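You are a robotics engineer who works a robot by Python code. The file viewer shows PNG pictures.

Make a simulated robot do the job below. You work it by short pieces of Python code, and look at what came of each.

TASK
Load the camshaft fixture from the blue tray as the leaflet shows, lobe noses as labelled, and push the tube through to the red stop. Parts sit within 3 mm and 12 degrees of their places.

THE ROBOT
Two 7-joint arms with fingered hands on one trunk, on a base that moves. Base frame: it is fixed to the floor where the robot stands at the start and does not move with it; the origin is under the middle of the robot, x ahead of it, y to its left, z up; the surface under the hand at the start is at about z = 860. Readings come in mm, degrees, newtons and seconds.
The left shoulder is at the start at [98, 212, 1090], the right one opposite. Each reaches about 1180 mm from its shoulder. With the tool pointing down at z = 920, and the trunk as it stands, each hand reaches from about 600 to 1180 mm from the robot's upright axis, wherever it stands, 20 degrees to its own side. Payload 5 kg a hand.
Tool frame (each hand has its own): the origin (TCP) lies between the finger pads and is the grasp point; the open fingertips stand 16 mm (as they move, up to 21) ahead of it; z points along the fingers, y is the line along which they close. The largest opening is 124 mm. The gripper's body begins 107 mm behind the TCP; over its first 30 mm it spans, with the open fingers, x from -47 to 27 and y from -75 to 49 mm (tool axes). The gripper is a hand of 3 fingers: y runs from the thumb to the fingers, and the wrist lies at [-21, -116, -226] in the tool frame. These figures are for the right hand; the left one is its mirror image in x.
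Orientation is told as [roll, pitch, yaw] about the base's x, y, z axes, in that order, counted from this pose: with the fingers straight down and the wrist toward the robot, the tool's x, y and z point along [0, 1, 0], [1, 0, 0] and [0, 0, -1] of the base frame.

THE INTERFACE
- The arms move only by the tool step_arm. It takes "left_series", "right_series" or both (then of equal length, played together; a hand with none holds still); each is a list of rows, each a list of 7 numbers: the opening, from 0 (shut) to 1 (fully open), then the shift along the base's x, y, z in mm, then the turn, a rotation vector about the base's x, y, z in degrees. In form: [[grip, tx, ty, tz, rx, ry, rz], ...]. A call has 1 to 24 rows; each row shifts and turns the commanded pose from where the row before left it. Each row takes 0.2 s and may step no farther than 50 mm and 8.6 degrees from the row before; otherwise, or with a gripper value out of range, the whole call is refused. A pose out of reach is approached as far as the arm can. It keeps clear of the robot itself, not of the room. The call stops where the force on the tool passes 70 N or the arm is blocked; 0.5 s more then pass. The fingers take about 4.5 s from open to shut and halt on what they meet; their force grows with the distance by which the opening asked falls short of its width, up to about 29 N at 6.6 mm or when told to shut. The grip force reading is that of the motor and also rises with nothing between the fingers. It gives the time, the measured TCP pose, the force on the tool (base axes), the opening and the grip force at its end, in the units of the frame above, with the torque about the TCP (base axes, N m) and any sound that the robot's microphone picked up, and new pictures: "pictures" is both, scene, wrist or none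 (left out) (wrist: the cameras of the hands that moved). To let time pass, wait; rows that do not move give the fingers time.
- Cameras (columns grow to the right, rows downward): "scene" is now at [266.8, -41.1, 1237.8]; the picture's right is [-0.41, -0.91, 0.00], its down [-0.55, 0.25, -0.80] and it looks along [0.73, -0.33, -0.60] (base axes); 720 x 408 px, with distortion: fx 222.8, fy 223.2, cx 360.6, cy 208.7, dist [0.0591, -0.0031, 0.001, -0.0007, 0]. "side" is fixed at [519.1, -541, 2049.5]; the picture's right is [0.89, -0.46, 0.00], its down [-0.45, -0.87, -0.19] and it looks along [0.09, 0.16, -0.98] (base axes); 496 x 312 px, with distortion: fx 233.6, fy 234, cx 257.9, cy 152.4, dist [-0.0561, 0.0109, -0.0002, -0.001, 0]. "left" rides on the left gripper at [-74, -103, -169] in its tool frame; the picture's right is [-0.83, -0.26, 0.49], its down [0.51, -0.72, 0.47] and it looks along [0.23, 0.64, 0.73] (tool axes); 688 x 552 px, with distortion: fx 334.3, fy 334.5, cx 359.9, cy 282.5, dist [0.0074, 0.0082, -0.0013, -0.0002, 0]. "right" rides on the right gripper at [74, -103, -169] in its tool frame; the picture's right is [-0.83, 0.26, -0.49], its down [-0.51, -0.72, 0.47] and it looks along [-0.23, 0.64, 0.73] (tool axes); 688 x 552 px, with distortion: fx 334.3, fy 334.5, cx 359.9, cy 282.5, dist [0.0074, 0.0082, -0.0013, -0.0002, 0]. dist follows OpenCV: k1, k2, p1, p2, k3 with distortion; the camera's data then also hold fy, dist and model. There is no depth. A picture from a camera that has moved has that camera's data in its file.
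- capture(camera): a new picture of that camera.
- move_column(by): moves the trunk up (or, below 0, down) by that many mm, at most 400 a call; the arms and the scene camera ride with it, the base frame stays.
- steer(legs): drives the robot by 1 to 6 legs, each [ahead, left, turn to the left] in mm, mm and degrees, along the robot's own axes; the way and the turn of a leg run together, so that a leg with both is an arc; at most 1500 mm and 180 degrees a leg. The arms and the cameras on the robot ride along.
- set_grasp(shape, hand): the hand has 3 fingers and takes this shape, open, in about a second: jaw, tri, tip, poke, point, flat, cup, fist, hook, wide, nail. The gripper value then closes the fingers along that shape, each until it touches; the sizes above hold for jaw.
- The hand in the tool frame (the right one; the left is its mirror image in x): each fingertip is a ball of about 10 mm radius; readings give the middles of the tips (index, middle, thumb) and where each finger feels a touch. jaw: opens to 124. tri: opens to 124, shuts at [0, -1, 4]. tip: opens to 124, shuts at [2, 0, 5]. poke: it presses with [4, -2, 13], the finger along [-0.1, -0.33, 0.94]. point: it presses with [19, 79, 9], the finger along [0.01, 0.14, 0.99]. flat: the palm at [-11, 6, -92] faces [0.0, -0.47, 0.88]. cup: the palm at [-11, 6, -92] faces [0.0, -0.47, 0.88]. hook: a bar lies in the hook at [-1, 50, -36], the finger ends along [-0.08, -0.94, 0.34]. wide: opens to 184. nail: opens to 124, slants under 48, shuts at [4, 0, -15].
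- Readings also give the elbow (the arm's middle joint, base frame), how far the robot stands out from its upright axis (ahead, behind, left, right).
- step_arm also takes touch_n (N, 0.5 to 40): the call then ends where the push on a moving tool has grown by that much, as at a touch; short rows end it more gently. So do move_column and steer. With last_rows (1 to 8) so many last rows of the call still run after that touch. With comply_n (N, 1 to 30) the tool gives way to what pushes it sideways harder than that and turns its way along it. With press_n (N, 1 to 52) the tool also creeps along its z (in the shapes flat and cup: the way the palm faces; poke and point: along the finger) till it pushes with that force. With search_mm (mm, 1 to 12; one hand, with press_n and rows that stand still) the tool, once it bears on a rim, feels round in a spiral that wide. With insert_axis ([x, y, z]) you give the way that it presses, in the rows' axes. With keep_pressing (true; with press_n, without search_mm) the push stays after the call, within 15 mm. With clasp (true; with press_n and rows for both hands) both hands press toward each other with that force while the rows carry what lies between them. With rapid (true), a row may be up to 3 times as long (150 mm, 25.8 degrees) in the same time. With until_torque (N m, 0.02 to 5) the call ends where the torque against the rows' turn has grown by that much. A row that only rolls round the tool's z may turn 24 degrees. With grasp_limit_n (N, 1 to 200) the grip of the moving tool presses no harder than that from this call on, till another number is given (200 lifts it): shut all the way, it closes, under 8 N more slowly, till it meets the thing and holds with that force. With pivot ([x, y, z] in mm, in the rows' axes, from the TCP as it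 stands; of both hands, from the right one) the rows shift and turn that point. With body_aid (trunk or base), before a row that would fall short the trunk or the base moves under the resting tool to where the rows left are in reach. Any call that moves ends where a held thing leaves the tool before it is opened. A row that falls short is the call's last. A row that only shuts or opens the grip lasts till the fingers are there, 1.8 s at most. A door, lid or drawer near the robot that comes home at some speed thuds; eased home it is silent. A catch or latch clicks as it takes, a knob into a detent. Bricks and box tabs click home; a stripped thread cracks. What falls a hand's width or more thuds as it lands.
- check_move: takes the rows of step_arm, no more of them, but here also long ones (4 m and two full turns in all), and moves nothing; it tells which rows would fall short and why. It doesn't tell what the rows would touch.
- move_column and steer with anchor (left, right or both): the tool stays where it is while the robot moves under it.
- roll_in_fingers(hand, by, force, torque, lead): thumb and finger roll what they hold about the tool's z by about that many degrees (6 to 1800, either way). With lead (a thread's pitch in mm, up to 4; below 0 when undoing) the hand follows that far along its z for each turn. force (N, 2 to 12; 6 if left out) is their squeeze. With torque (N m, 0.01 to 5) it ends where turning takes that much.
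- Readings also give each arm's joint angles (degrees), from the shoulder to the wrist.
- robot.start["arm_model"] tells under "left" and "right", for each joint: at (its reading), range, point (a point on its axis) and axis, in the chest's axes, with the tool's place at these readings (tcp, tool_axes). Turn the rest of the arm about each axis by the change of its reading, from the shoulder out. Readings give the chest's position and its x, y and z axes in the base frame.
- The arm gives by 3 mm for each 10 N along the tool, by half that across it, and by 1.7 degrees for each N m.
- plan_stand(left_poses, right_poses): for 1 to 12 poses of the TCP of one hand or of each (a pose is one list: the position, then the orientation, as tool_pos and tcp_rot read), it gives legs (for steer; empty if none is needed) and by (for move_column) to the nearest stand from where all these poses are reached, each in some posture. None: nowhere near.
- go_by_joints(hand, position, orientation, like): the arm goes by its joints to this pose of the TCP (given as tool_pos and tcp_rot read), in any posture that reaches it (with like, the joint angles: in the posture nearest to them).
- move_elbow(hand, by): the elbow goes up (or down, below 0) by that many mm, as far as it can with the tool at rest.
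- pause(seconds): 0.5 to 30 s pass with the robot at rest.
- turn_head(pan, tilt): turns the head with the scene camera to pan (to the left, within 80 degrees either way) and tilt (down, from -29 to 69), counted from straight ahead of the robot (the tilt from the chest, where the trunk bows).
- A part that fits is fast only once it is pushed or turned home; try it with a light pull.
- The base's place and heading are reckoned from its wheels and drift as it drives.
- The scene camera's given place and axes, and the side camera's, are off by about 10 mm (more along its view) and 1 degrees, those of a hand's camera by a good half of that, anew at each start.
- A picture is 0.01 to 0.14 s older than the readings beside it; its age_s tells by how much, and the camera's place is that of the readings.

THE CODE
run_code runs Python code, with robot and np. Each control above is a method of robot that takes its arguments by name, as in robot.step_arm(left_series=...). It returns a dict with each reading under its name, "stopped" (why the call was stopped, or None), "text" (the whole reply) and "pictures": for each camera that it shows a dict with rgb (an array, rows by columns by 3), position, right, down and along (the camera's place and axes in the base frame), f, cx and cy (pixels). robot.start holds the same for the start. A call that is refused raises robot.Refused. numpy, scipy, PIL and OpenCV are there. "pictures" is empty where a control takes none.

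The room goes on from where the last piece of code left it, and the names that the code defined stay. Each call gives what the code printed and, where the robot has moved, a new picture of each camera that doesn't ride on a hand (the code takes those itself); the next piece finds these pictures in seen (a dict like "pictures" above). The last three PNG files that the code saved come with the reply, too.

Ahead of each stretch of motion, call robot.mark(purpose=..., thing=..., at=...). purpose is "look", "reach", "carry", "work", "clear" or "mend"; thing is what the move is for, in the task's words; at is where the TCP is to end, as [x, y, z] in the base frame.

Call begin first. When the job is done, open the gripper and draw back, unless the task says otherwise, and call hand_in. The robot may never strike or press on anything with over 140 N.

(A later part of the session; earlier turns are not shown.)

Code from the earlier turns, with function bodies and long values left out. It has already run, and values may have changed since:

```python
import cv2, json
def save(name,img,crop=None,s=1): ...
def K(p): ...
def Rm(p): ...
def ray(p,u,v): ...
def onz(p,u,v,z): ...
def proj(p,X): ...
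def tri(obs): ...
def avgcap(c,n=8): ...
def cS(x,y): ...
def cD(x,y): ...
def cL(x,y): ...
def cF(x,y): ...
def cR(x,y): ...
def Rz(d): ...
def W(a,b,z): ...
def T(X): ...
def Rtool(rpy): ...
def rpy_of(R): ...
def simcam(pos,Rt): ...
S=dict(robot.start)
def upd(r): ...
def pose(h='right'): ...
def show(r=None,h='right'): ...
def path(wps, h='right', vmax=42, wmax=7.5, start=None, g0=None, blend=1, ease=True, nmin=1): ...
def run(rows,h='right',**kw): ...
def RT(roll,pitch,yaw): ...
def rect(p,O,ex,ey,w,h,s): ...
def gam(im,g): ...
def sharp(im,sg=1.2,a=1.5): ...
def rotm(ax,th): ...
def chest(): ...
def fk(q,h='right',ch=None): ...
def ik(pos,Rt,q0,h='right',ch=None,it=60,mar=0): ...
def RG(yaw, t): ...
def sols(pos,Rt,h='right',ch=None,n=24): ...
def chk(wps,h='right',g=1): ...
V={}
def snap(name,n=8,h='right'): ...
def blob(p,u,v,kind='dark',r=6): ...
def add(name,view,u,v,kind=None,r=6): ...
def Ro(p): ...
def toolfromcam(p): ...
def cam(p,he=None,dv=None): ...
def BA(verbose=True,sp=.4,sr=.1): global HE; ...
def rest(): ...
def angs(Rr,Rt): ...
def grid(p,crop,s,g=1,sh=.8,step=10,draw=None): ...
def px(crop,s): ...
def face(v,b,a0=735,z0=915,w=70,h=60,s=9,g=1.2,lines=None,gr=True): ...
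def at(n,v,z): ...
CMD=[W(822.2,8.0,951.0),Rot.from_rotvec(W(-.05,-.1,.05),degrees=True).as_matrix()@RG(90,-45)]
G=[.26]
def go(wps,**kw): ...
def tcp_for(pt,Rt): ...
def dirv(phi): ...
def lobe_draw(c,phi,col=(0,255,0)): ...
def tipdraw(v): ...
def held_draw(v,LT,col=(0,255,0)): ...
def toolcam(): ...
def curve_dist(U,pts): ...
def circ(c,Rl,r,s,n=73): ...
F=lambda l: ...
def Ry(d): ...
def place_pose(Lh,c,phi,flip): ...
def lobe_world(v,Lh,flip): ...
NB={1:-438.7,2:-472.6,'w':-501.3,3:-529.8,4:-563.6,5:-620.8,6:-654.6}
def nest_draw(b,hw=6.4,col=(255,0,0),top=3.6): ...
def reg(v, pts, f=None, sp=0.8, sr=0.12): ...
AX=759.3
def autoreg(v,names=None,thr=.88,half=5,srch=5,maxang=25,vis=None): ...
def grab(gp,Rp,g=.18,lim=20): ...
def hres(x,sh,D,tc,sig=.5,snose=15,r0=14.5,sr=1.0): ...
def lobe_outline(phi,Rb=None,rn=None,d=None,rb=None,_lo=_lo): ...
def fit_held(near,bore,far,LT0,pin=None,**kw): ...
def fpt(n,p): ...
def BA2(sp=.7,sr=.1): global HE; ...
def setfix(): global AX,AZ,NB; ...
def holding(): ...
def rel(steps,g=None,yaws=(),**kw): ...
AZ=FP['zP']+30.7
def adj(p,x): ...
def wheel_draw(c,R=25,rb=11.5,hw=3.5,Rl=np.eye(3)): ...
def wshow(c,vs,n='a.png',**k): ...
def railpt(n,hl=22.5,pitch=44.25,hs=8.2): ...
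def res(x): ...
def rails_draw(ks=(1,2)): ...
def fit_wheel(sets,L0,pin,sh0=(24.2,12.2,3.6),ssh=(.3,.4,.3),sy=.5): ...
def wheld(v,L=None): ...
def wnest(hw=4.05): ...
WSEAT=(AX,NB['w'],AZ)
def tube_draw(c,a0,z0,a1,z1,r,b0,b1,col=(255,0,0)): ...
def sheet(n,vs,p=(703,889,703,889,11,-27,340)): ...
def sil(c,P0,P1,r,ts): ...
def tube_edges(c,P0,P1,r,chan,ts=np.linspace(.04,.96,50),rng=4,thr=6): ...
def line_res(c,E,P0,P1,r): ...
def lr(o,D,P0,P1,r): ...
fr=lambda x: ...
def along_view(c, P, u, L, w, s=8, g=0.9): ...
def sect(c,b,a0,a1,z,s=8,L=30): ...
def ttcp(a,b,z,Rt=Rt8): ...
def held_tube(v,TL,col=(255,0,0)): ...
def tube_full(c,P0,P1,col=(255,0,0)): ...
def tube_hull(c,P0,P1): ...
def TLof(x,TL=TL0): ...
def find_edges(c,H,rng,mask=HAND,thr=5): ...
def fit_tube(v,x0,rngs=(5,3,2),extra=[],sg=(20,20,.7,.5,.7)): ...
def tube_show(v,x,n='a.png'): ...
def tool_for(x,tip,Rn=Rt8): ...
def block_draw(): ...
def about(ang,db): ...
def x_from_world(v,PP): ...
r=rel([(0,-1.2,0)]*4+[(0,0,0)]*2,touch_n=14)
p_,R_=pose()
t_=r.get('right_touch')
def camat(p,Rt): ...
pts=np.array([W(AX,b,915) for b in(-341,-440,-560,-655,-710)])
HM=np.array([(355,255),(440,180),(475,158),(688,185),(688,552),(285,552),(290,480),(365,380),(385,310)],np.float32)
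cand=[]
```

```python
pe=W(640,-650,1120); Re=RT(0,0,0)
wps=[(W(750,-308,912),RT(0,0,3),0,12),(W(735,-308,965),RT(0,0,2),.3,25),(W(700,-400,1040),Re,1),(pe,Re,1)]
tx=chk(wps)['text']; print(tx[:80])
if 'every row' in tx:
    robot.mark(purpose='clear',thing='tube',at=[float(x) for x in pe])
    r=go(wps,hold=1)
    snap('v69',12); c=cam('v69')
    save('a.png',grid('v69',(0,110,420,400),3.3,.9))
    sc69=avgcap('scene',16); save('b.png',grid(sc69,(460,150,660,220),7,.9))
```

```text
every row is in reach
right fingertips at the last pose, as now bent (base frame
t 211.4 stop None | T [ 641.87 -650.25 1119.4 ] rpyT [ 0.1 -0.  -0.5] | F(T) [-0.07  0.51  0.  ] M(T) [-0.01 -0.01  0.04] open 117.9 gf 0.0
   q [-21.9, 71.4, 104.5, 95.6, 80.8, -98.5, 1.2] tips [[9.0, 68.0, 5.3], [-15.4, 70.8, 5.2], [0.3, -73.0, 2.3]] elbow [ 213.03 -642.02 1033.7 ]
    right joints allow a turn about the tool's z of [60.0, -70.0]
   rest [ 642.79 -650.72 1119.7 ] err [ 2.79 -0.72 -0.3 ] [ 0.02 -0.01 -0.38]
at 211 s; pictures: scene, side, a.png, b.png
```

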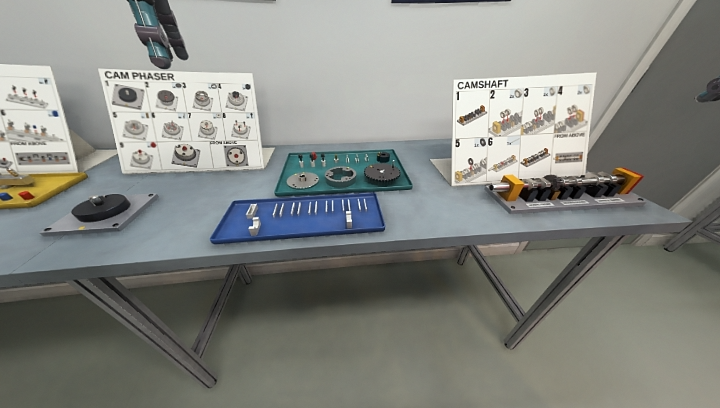

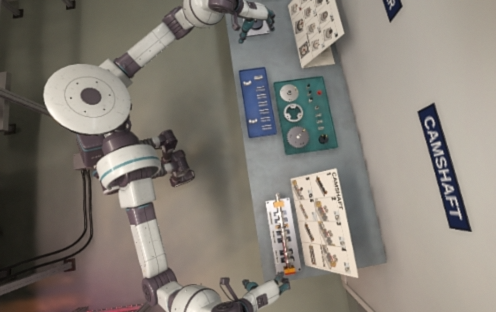

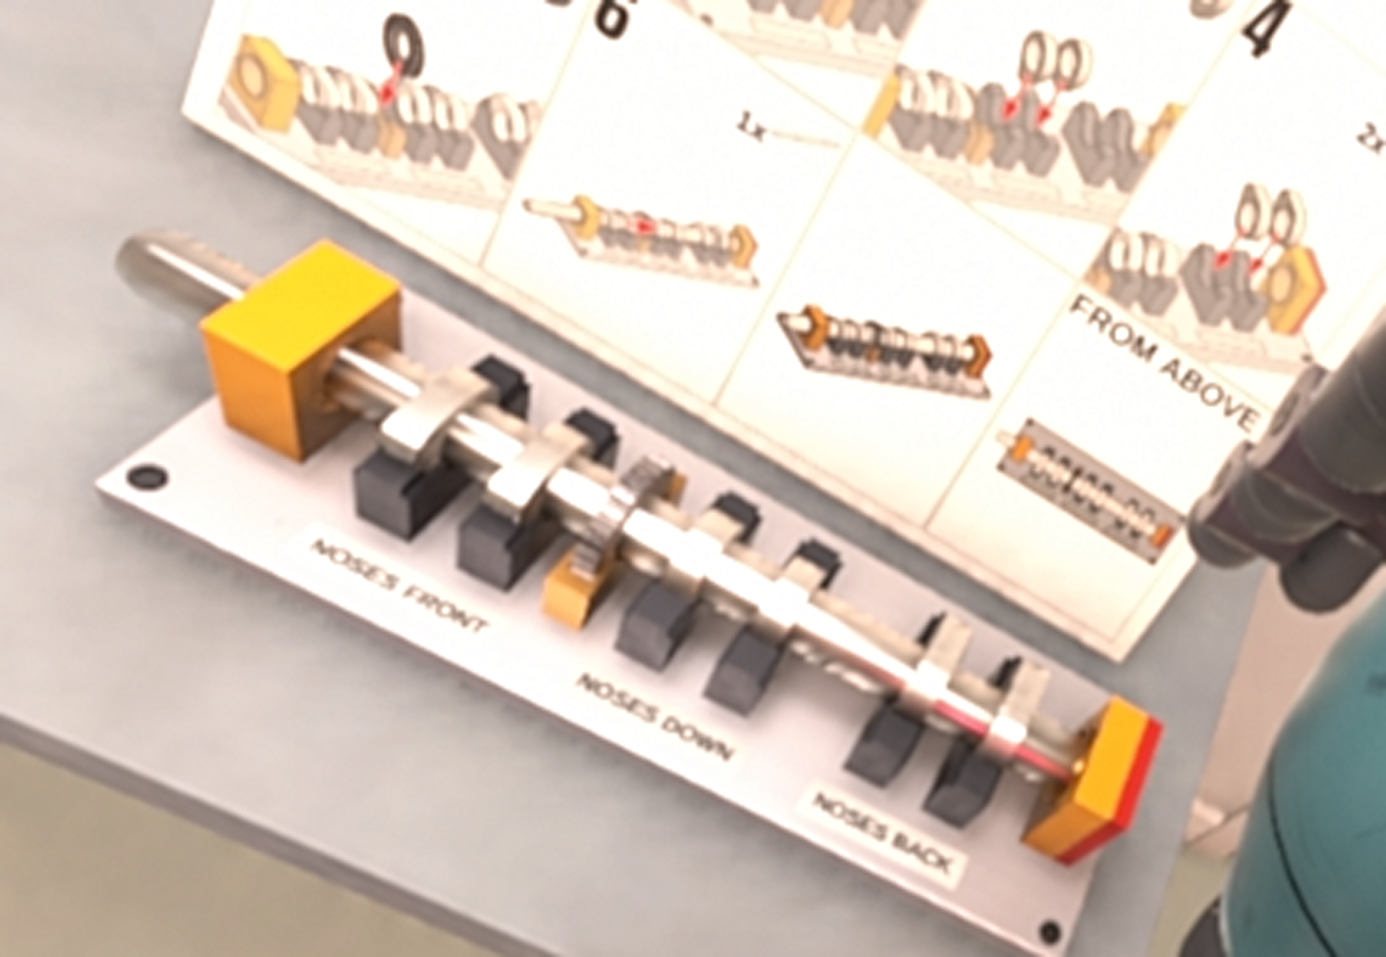

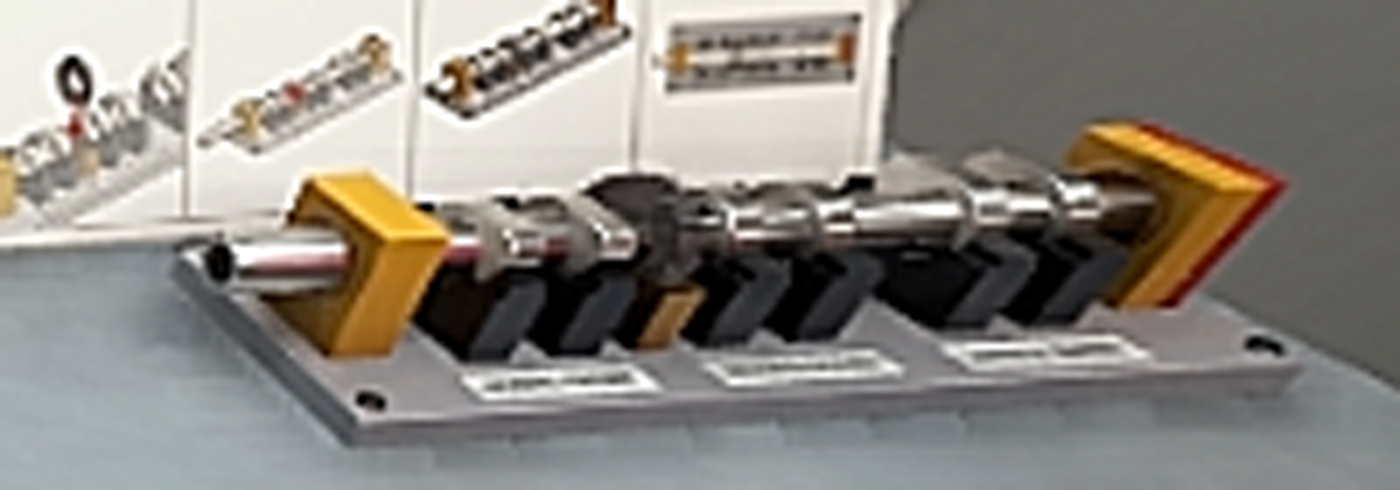

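```python
f=px((0,110),3.3)
reg('v69',{'NL':(147,478),'NR':(1050,933),'gNL':(200,322),'gNR':(290,373),'gFL':(325,238),'gFR':(401,284),'gbNR':(301,462),'eFL':(1114,697),'eNL':(1071,797),'n1bNR':(410,541),'n4bNR':(747,715),'n6bNR':(962,828)},f)
c=cam('v69'); H=tube_hull(c,W(AX,-703,AZ),W(AX,-343,AZ))
dr=[(H,(255,0,0))]+wheel_draw(WSEAT,24.2,12.3,4)[:2]
for k,ph in((1,-120),(2,-120),(3,0),(4,0),(5,120),(6,120)):
    d=lobe_draw(np.array([AX,NB[k],AZ]),ph,(0,120,255)); dr+=[d[0],d[2]]
save('a.png',grid('v69',(25,170,215,305),7,1.3,draw=dr))
save('b.png',np.vstack([grid('v69',(175,250,365,375),6,1.6,draw=dr),grid('v69',(175,250,365,375),6,1.6)]))
```

```text
v69 shift T [-0.69 -0.15 -0.18] [ 0.    0.08 -0.  ] rms 0.49 ['gNR', 'eNL'] tcp [ 642.11 -650.87 1119.52]
at 211 s; pictures: a.png, b.png
```

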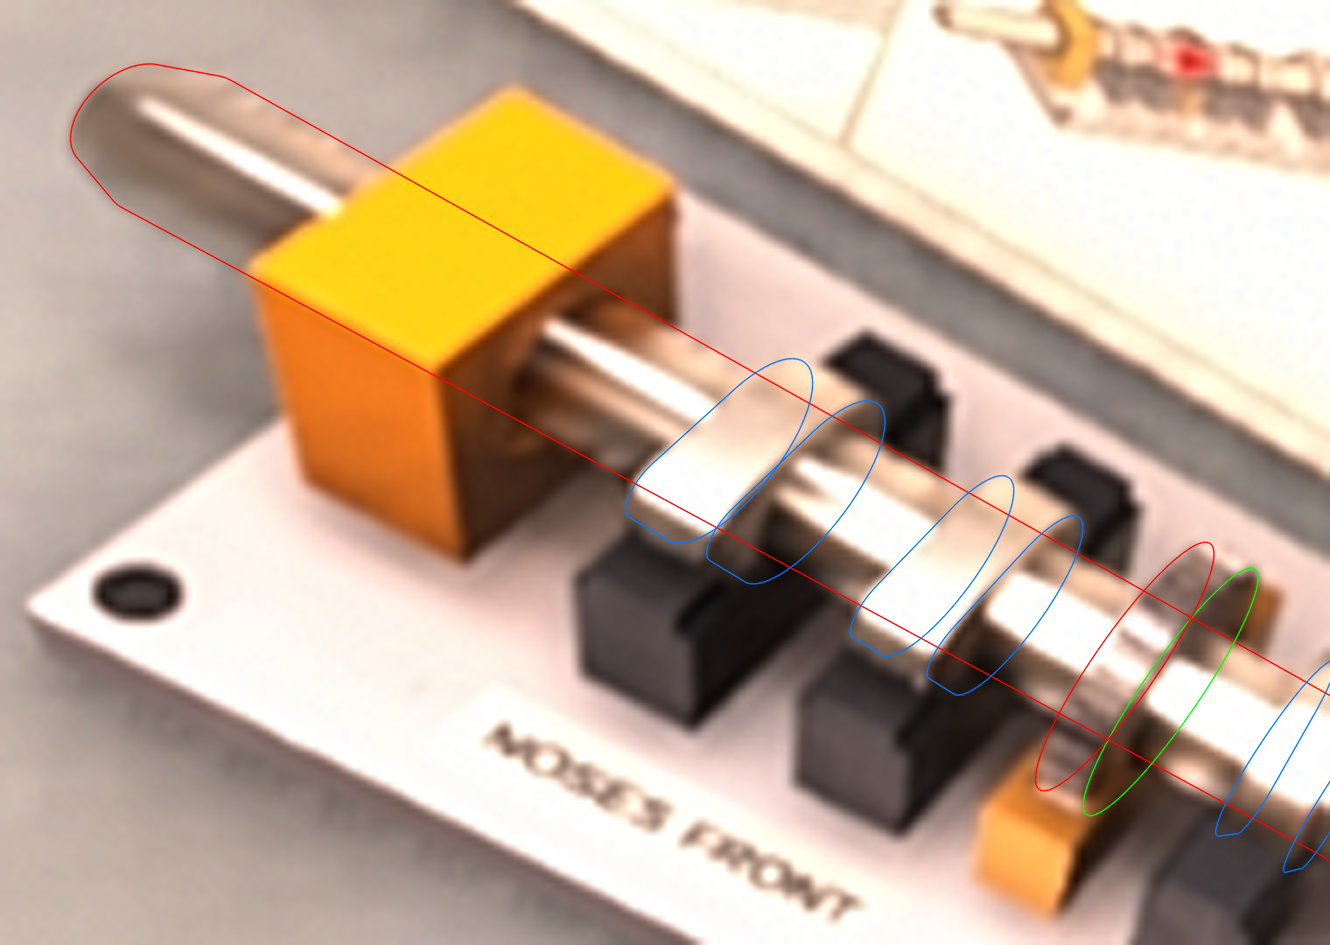

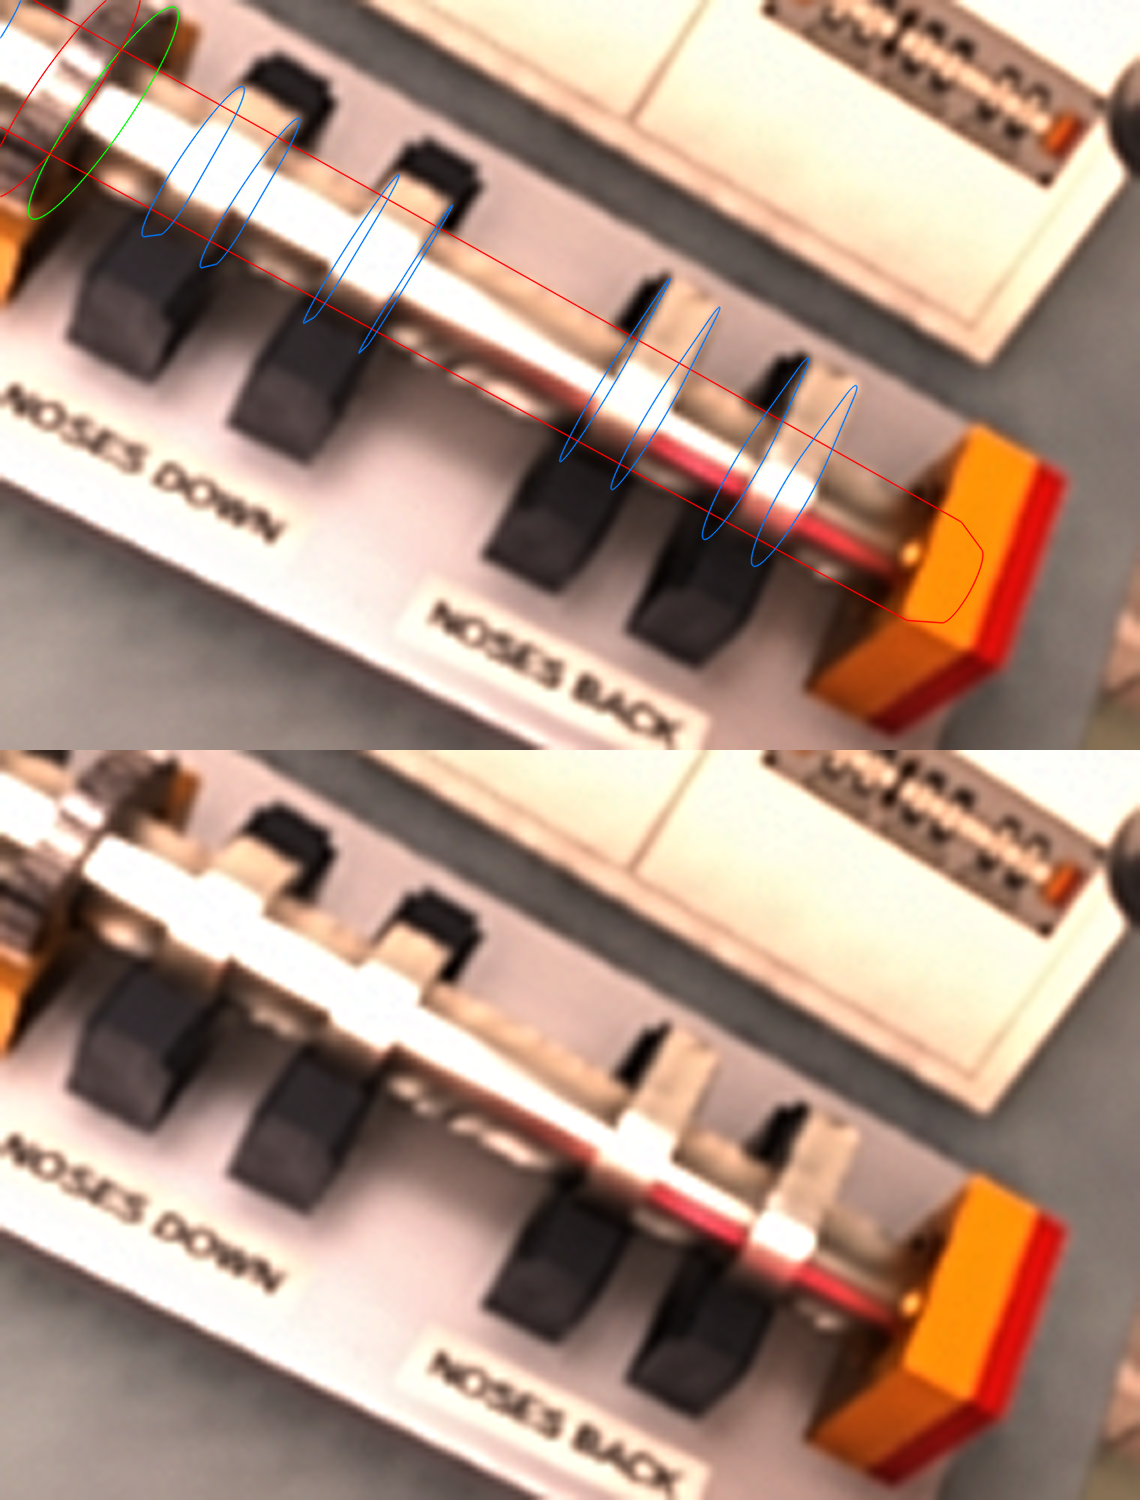

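Request:
hand_in()

```text
Handed in.
```

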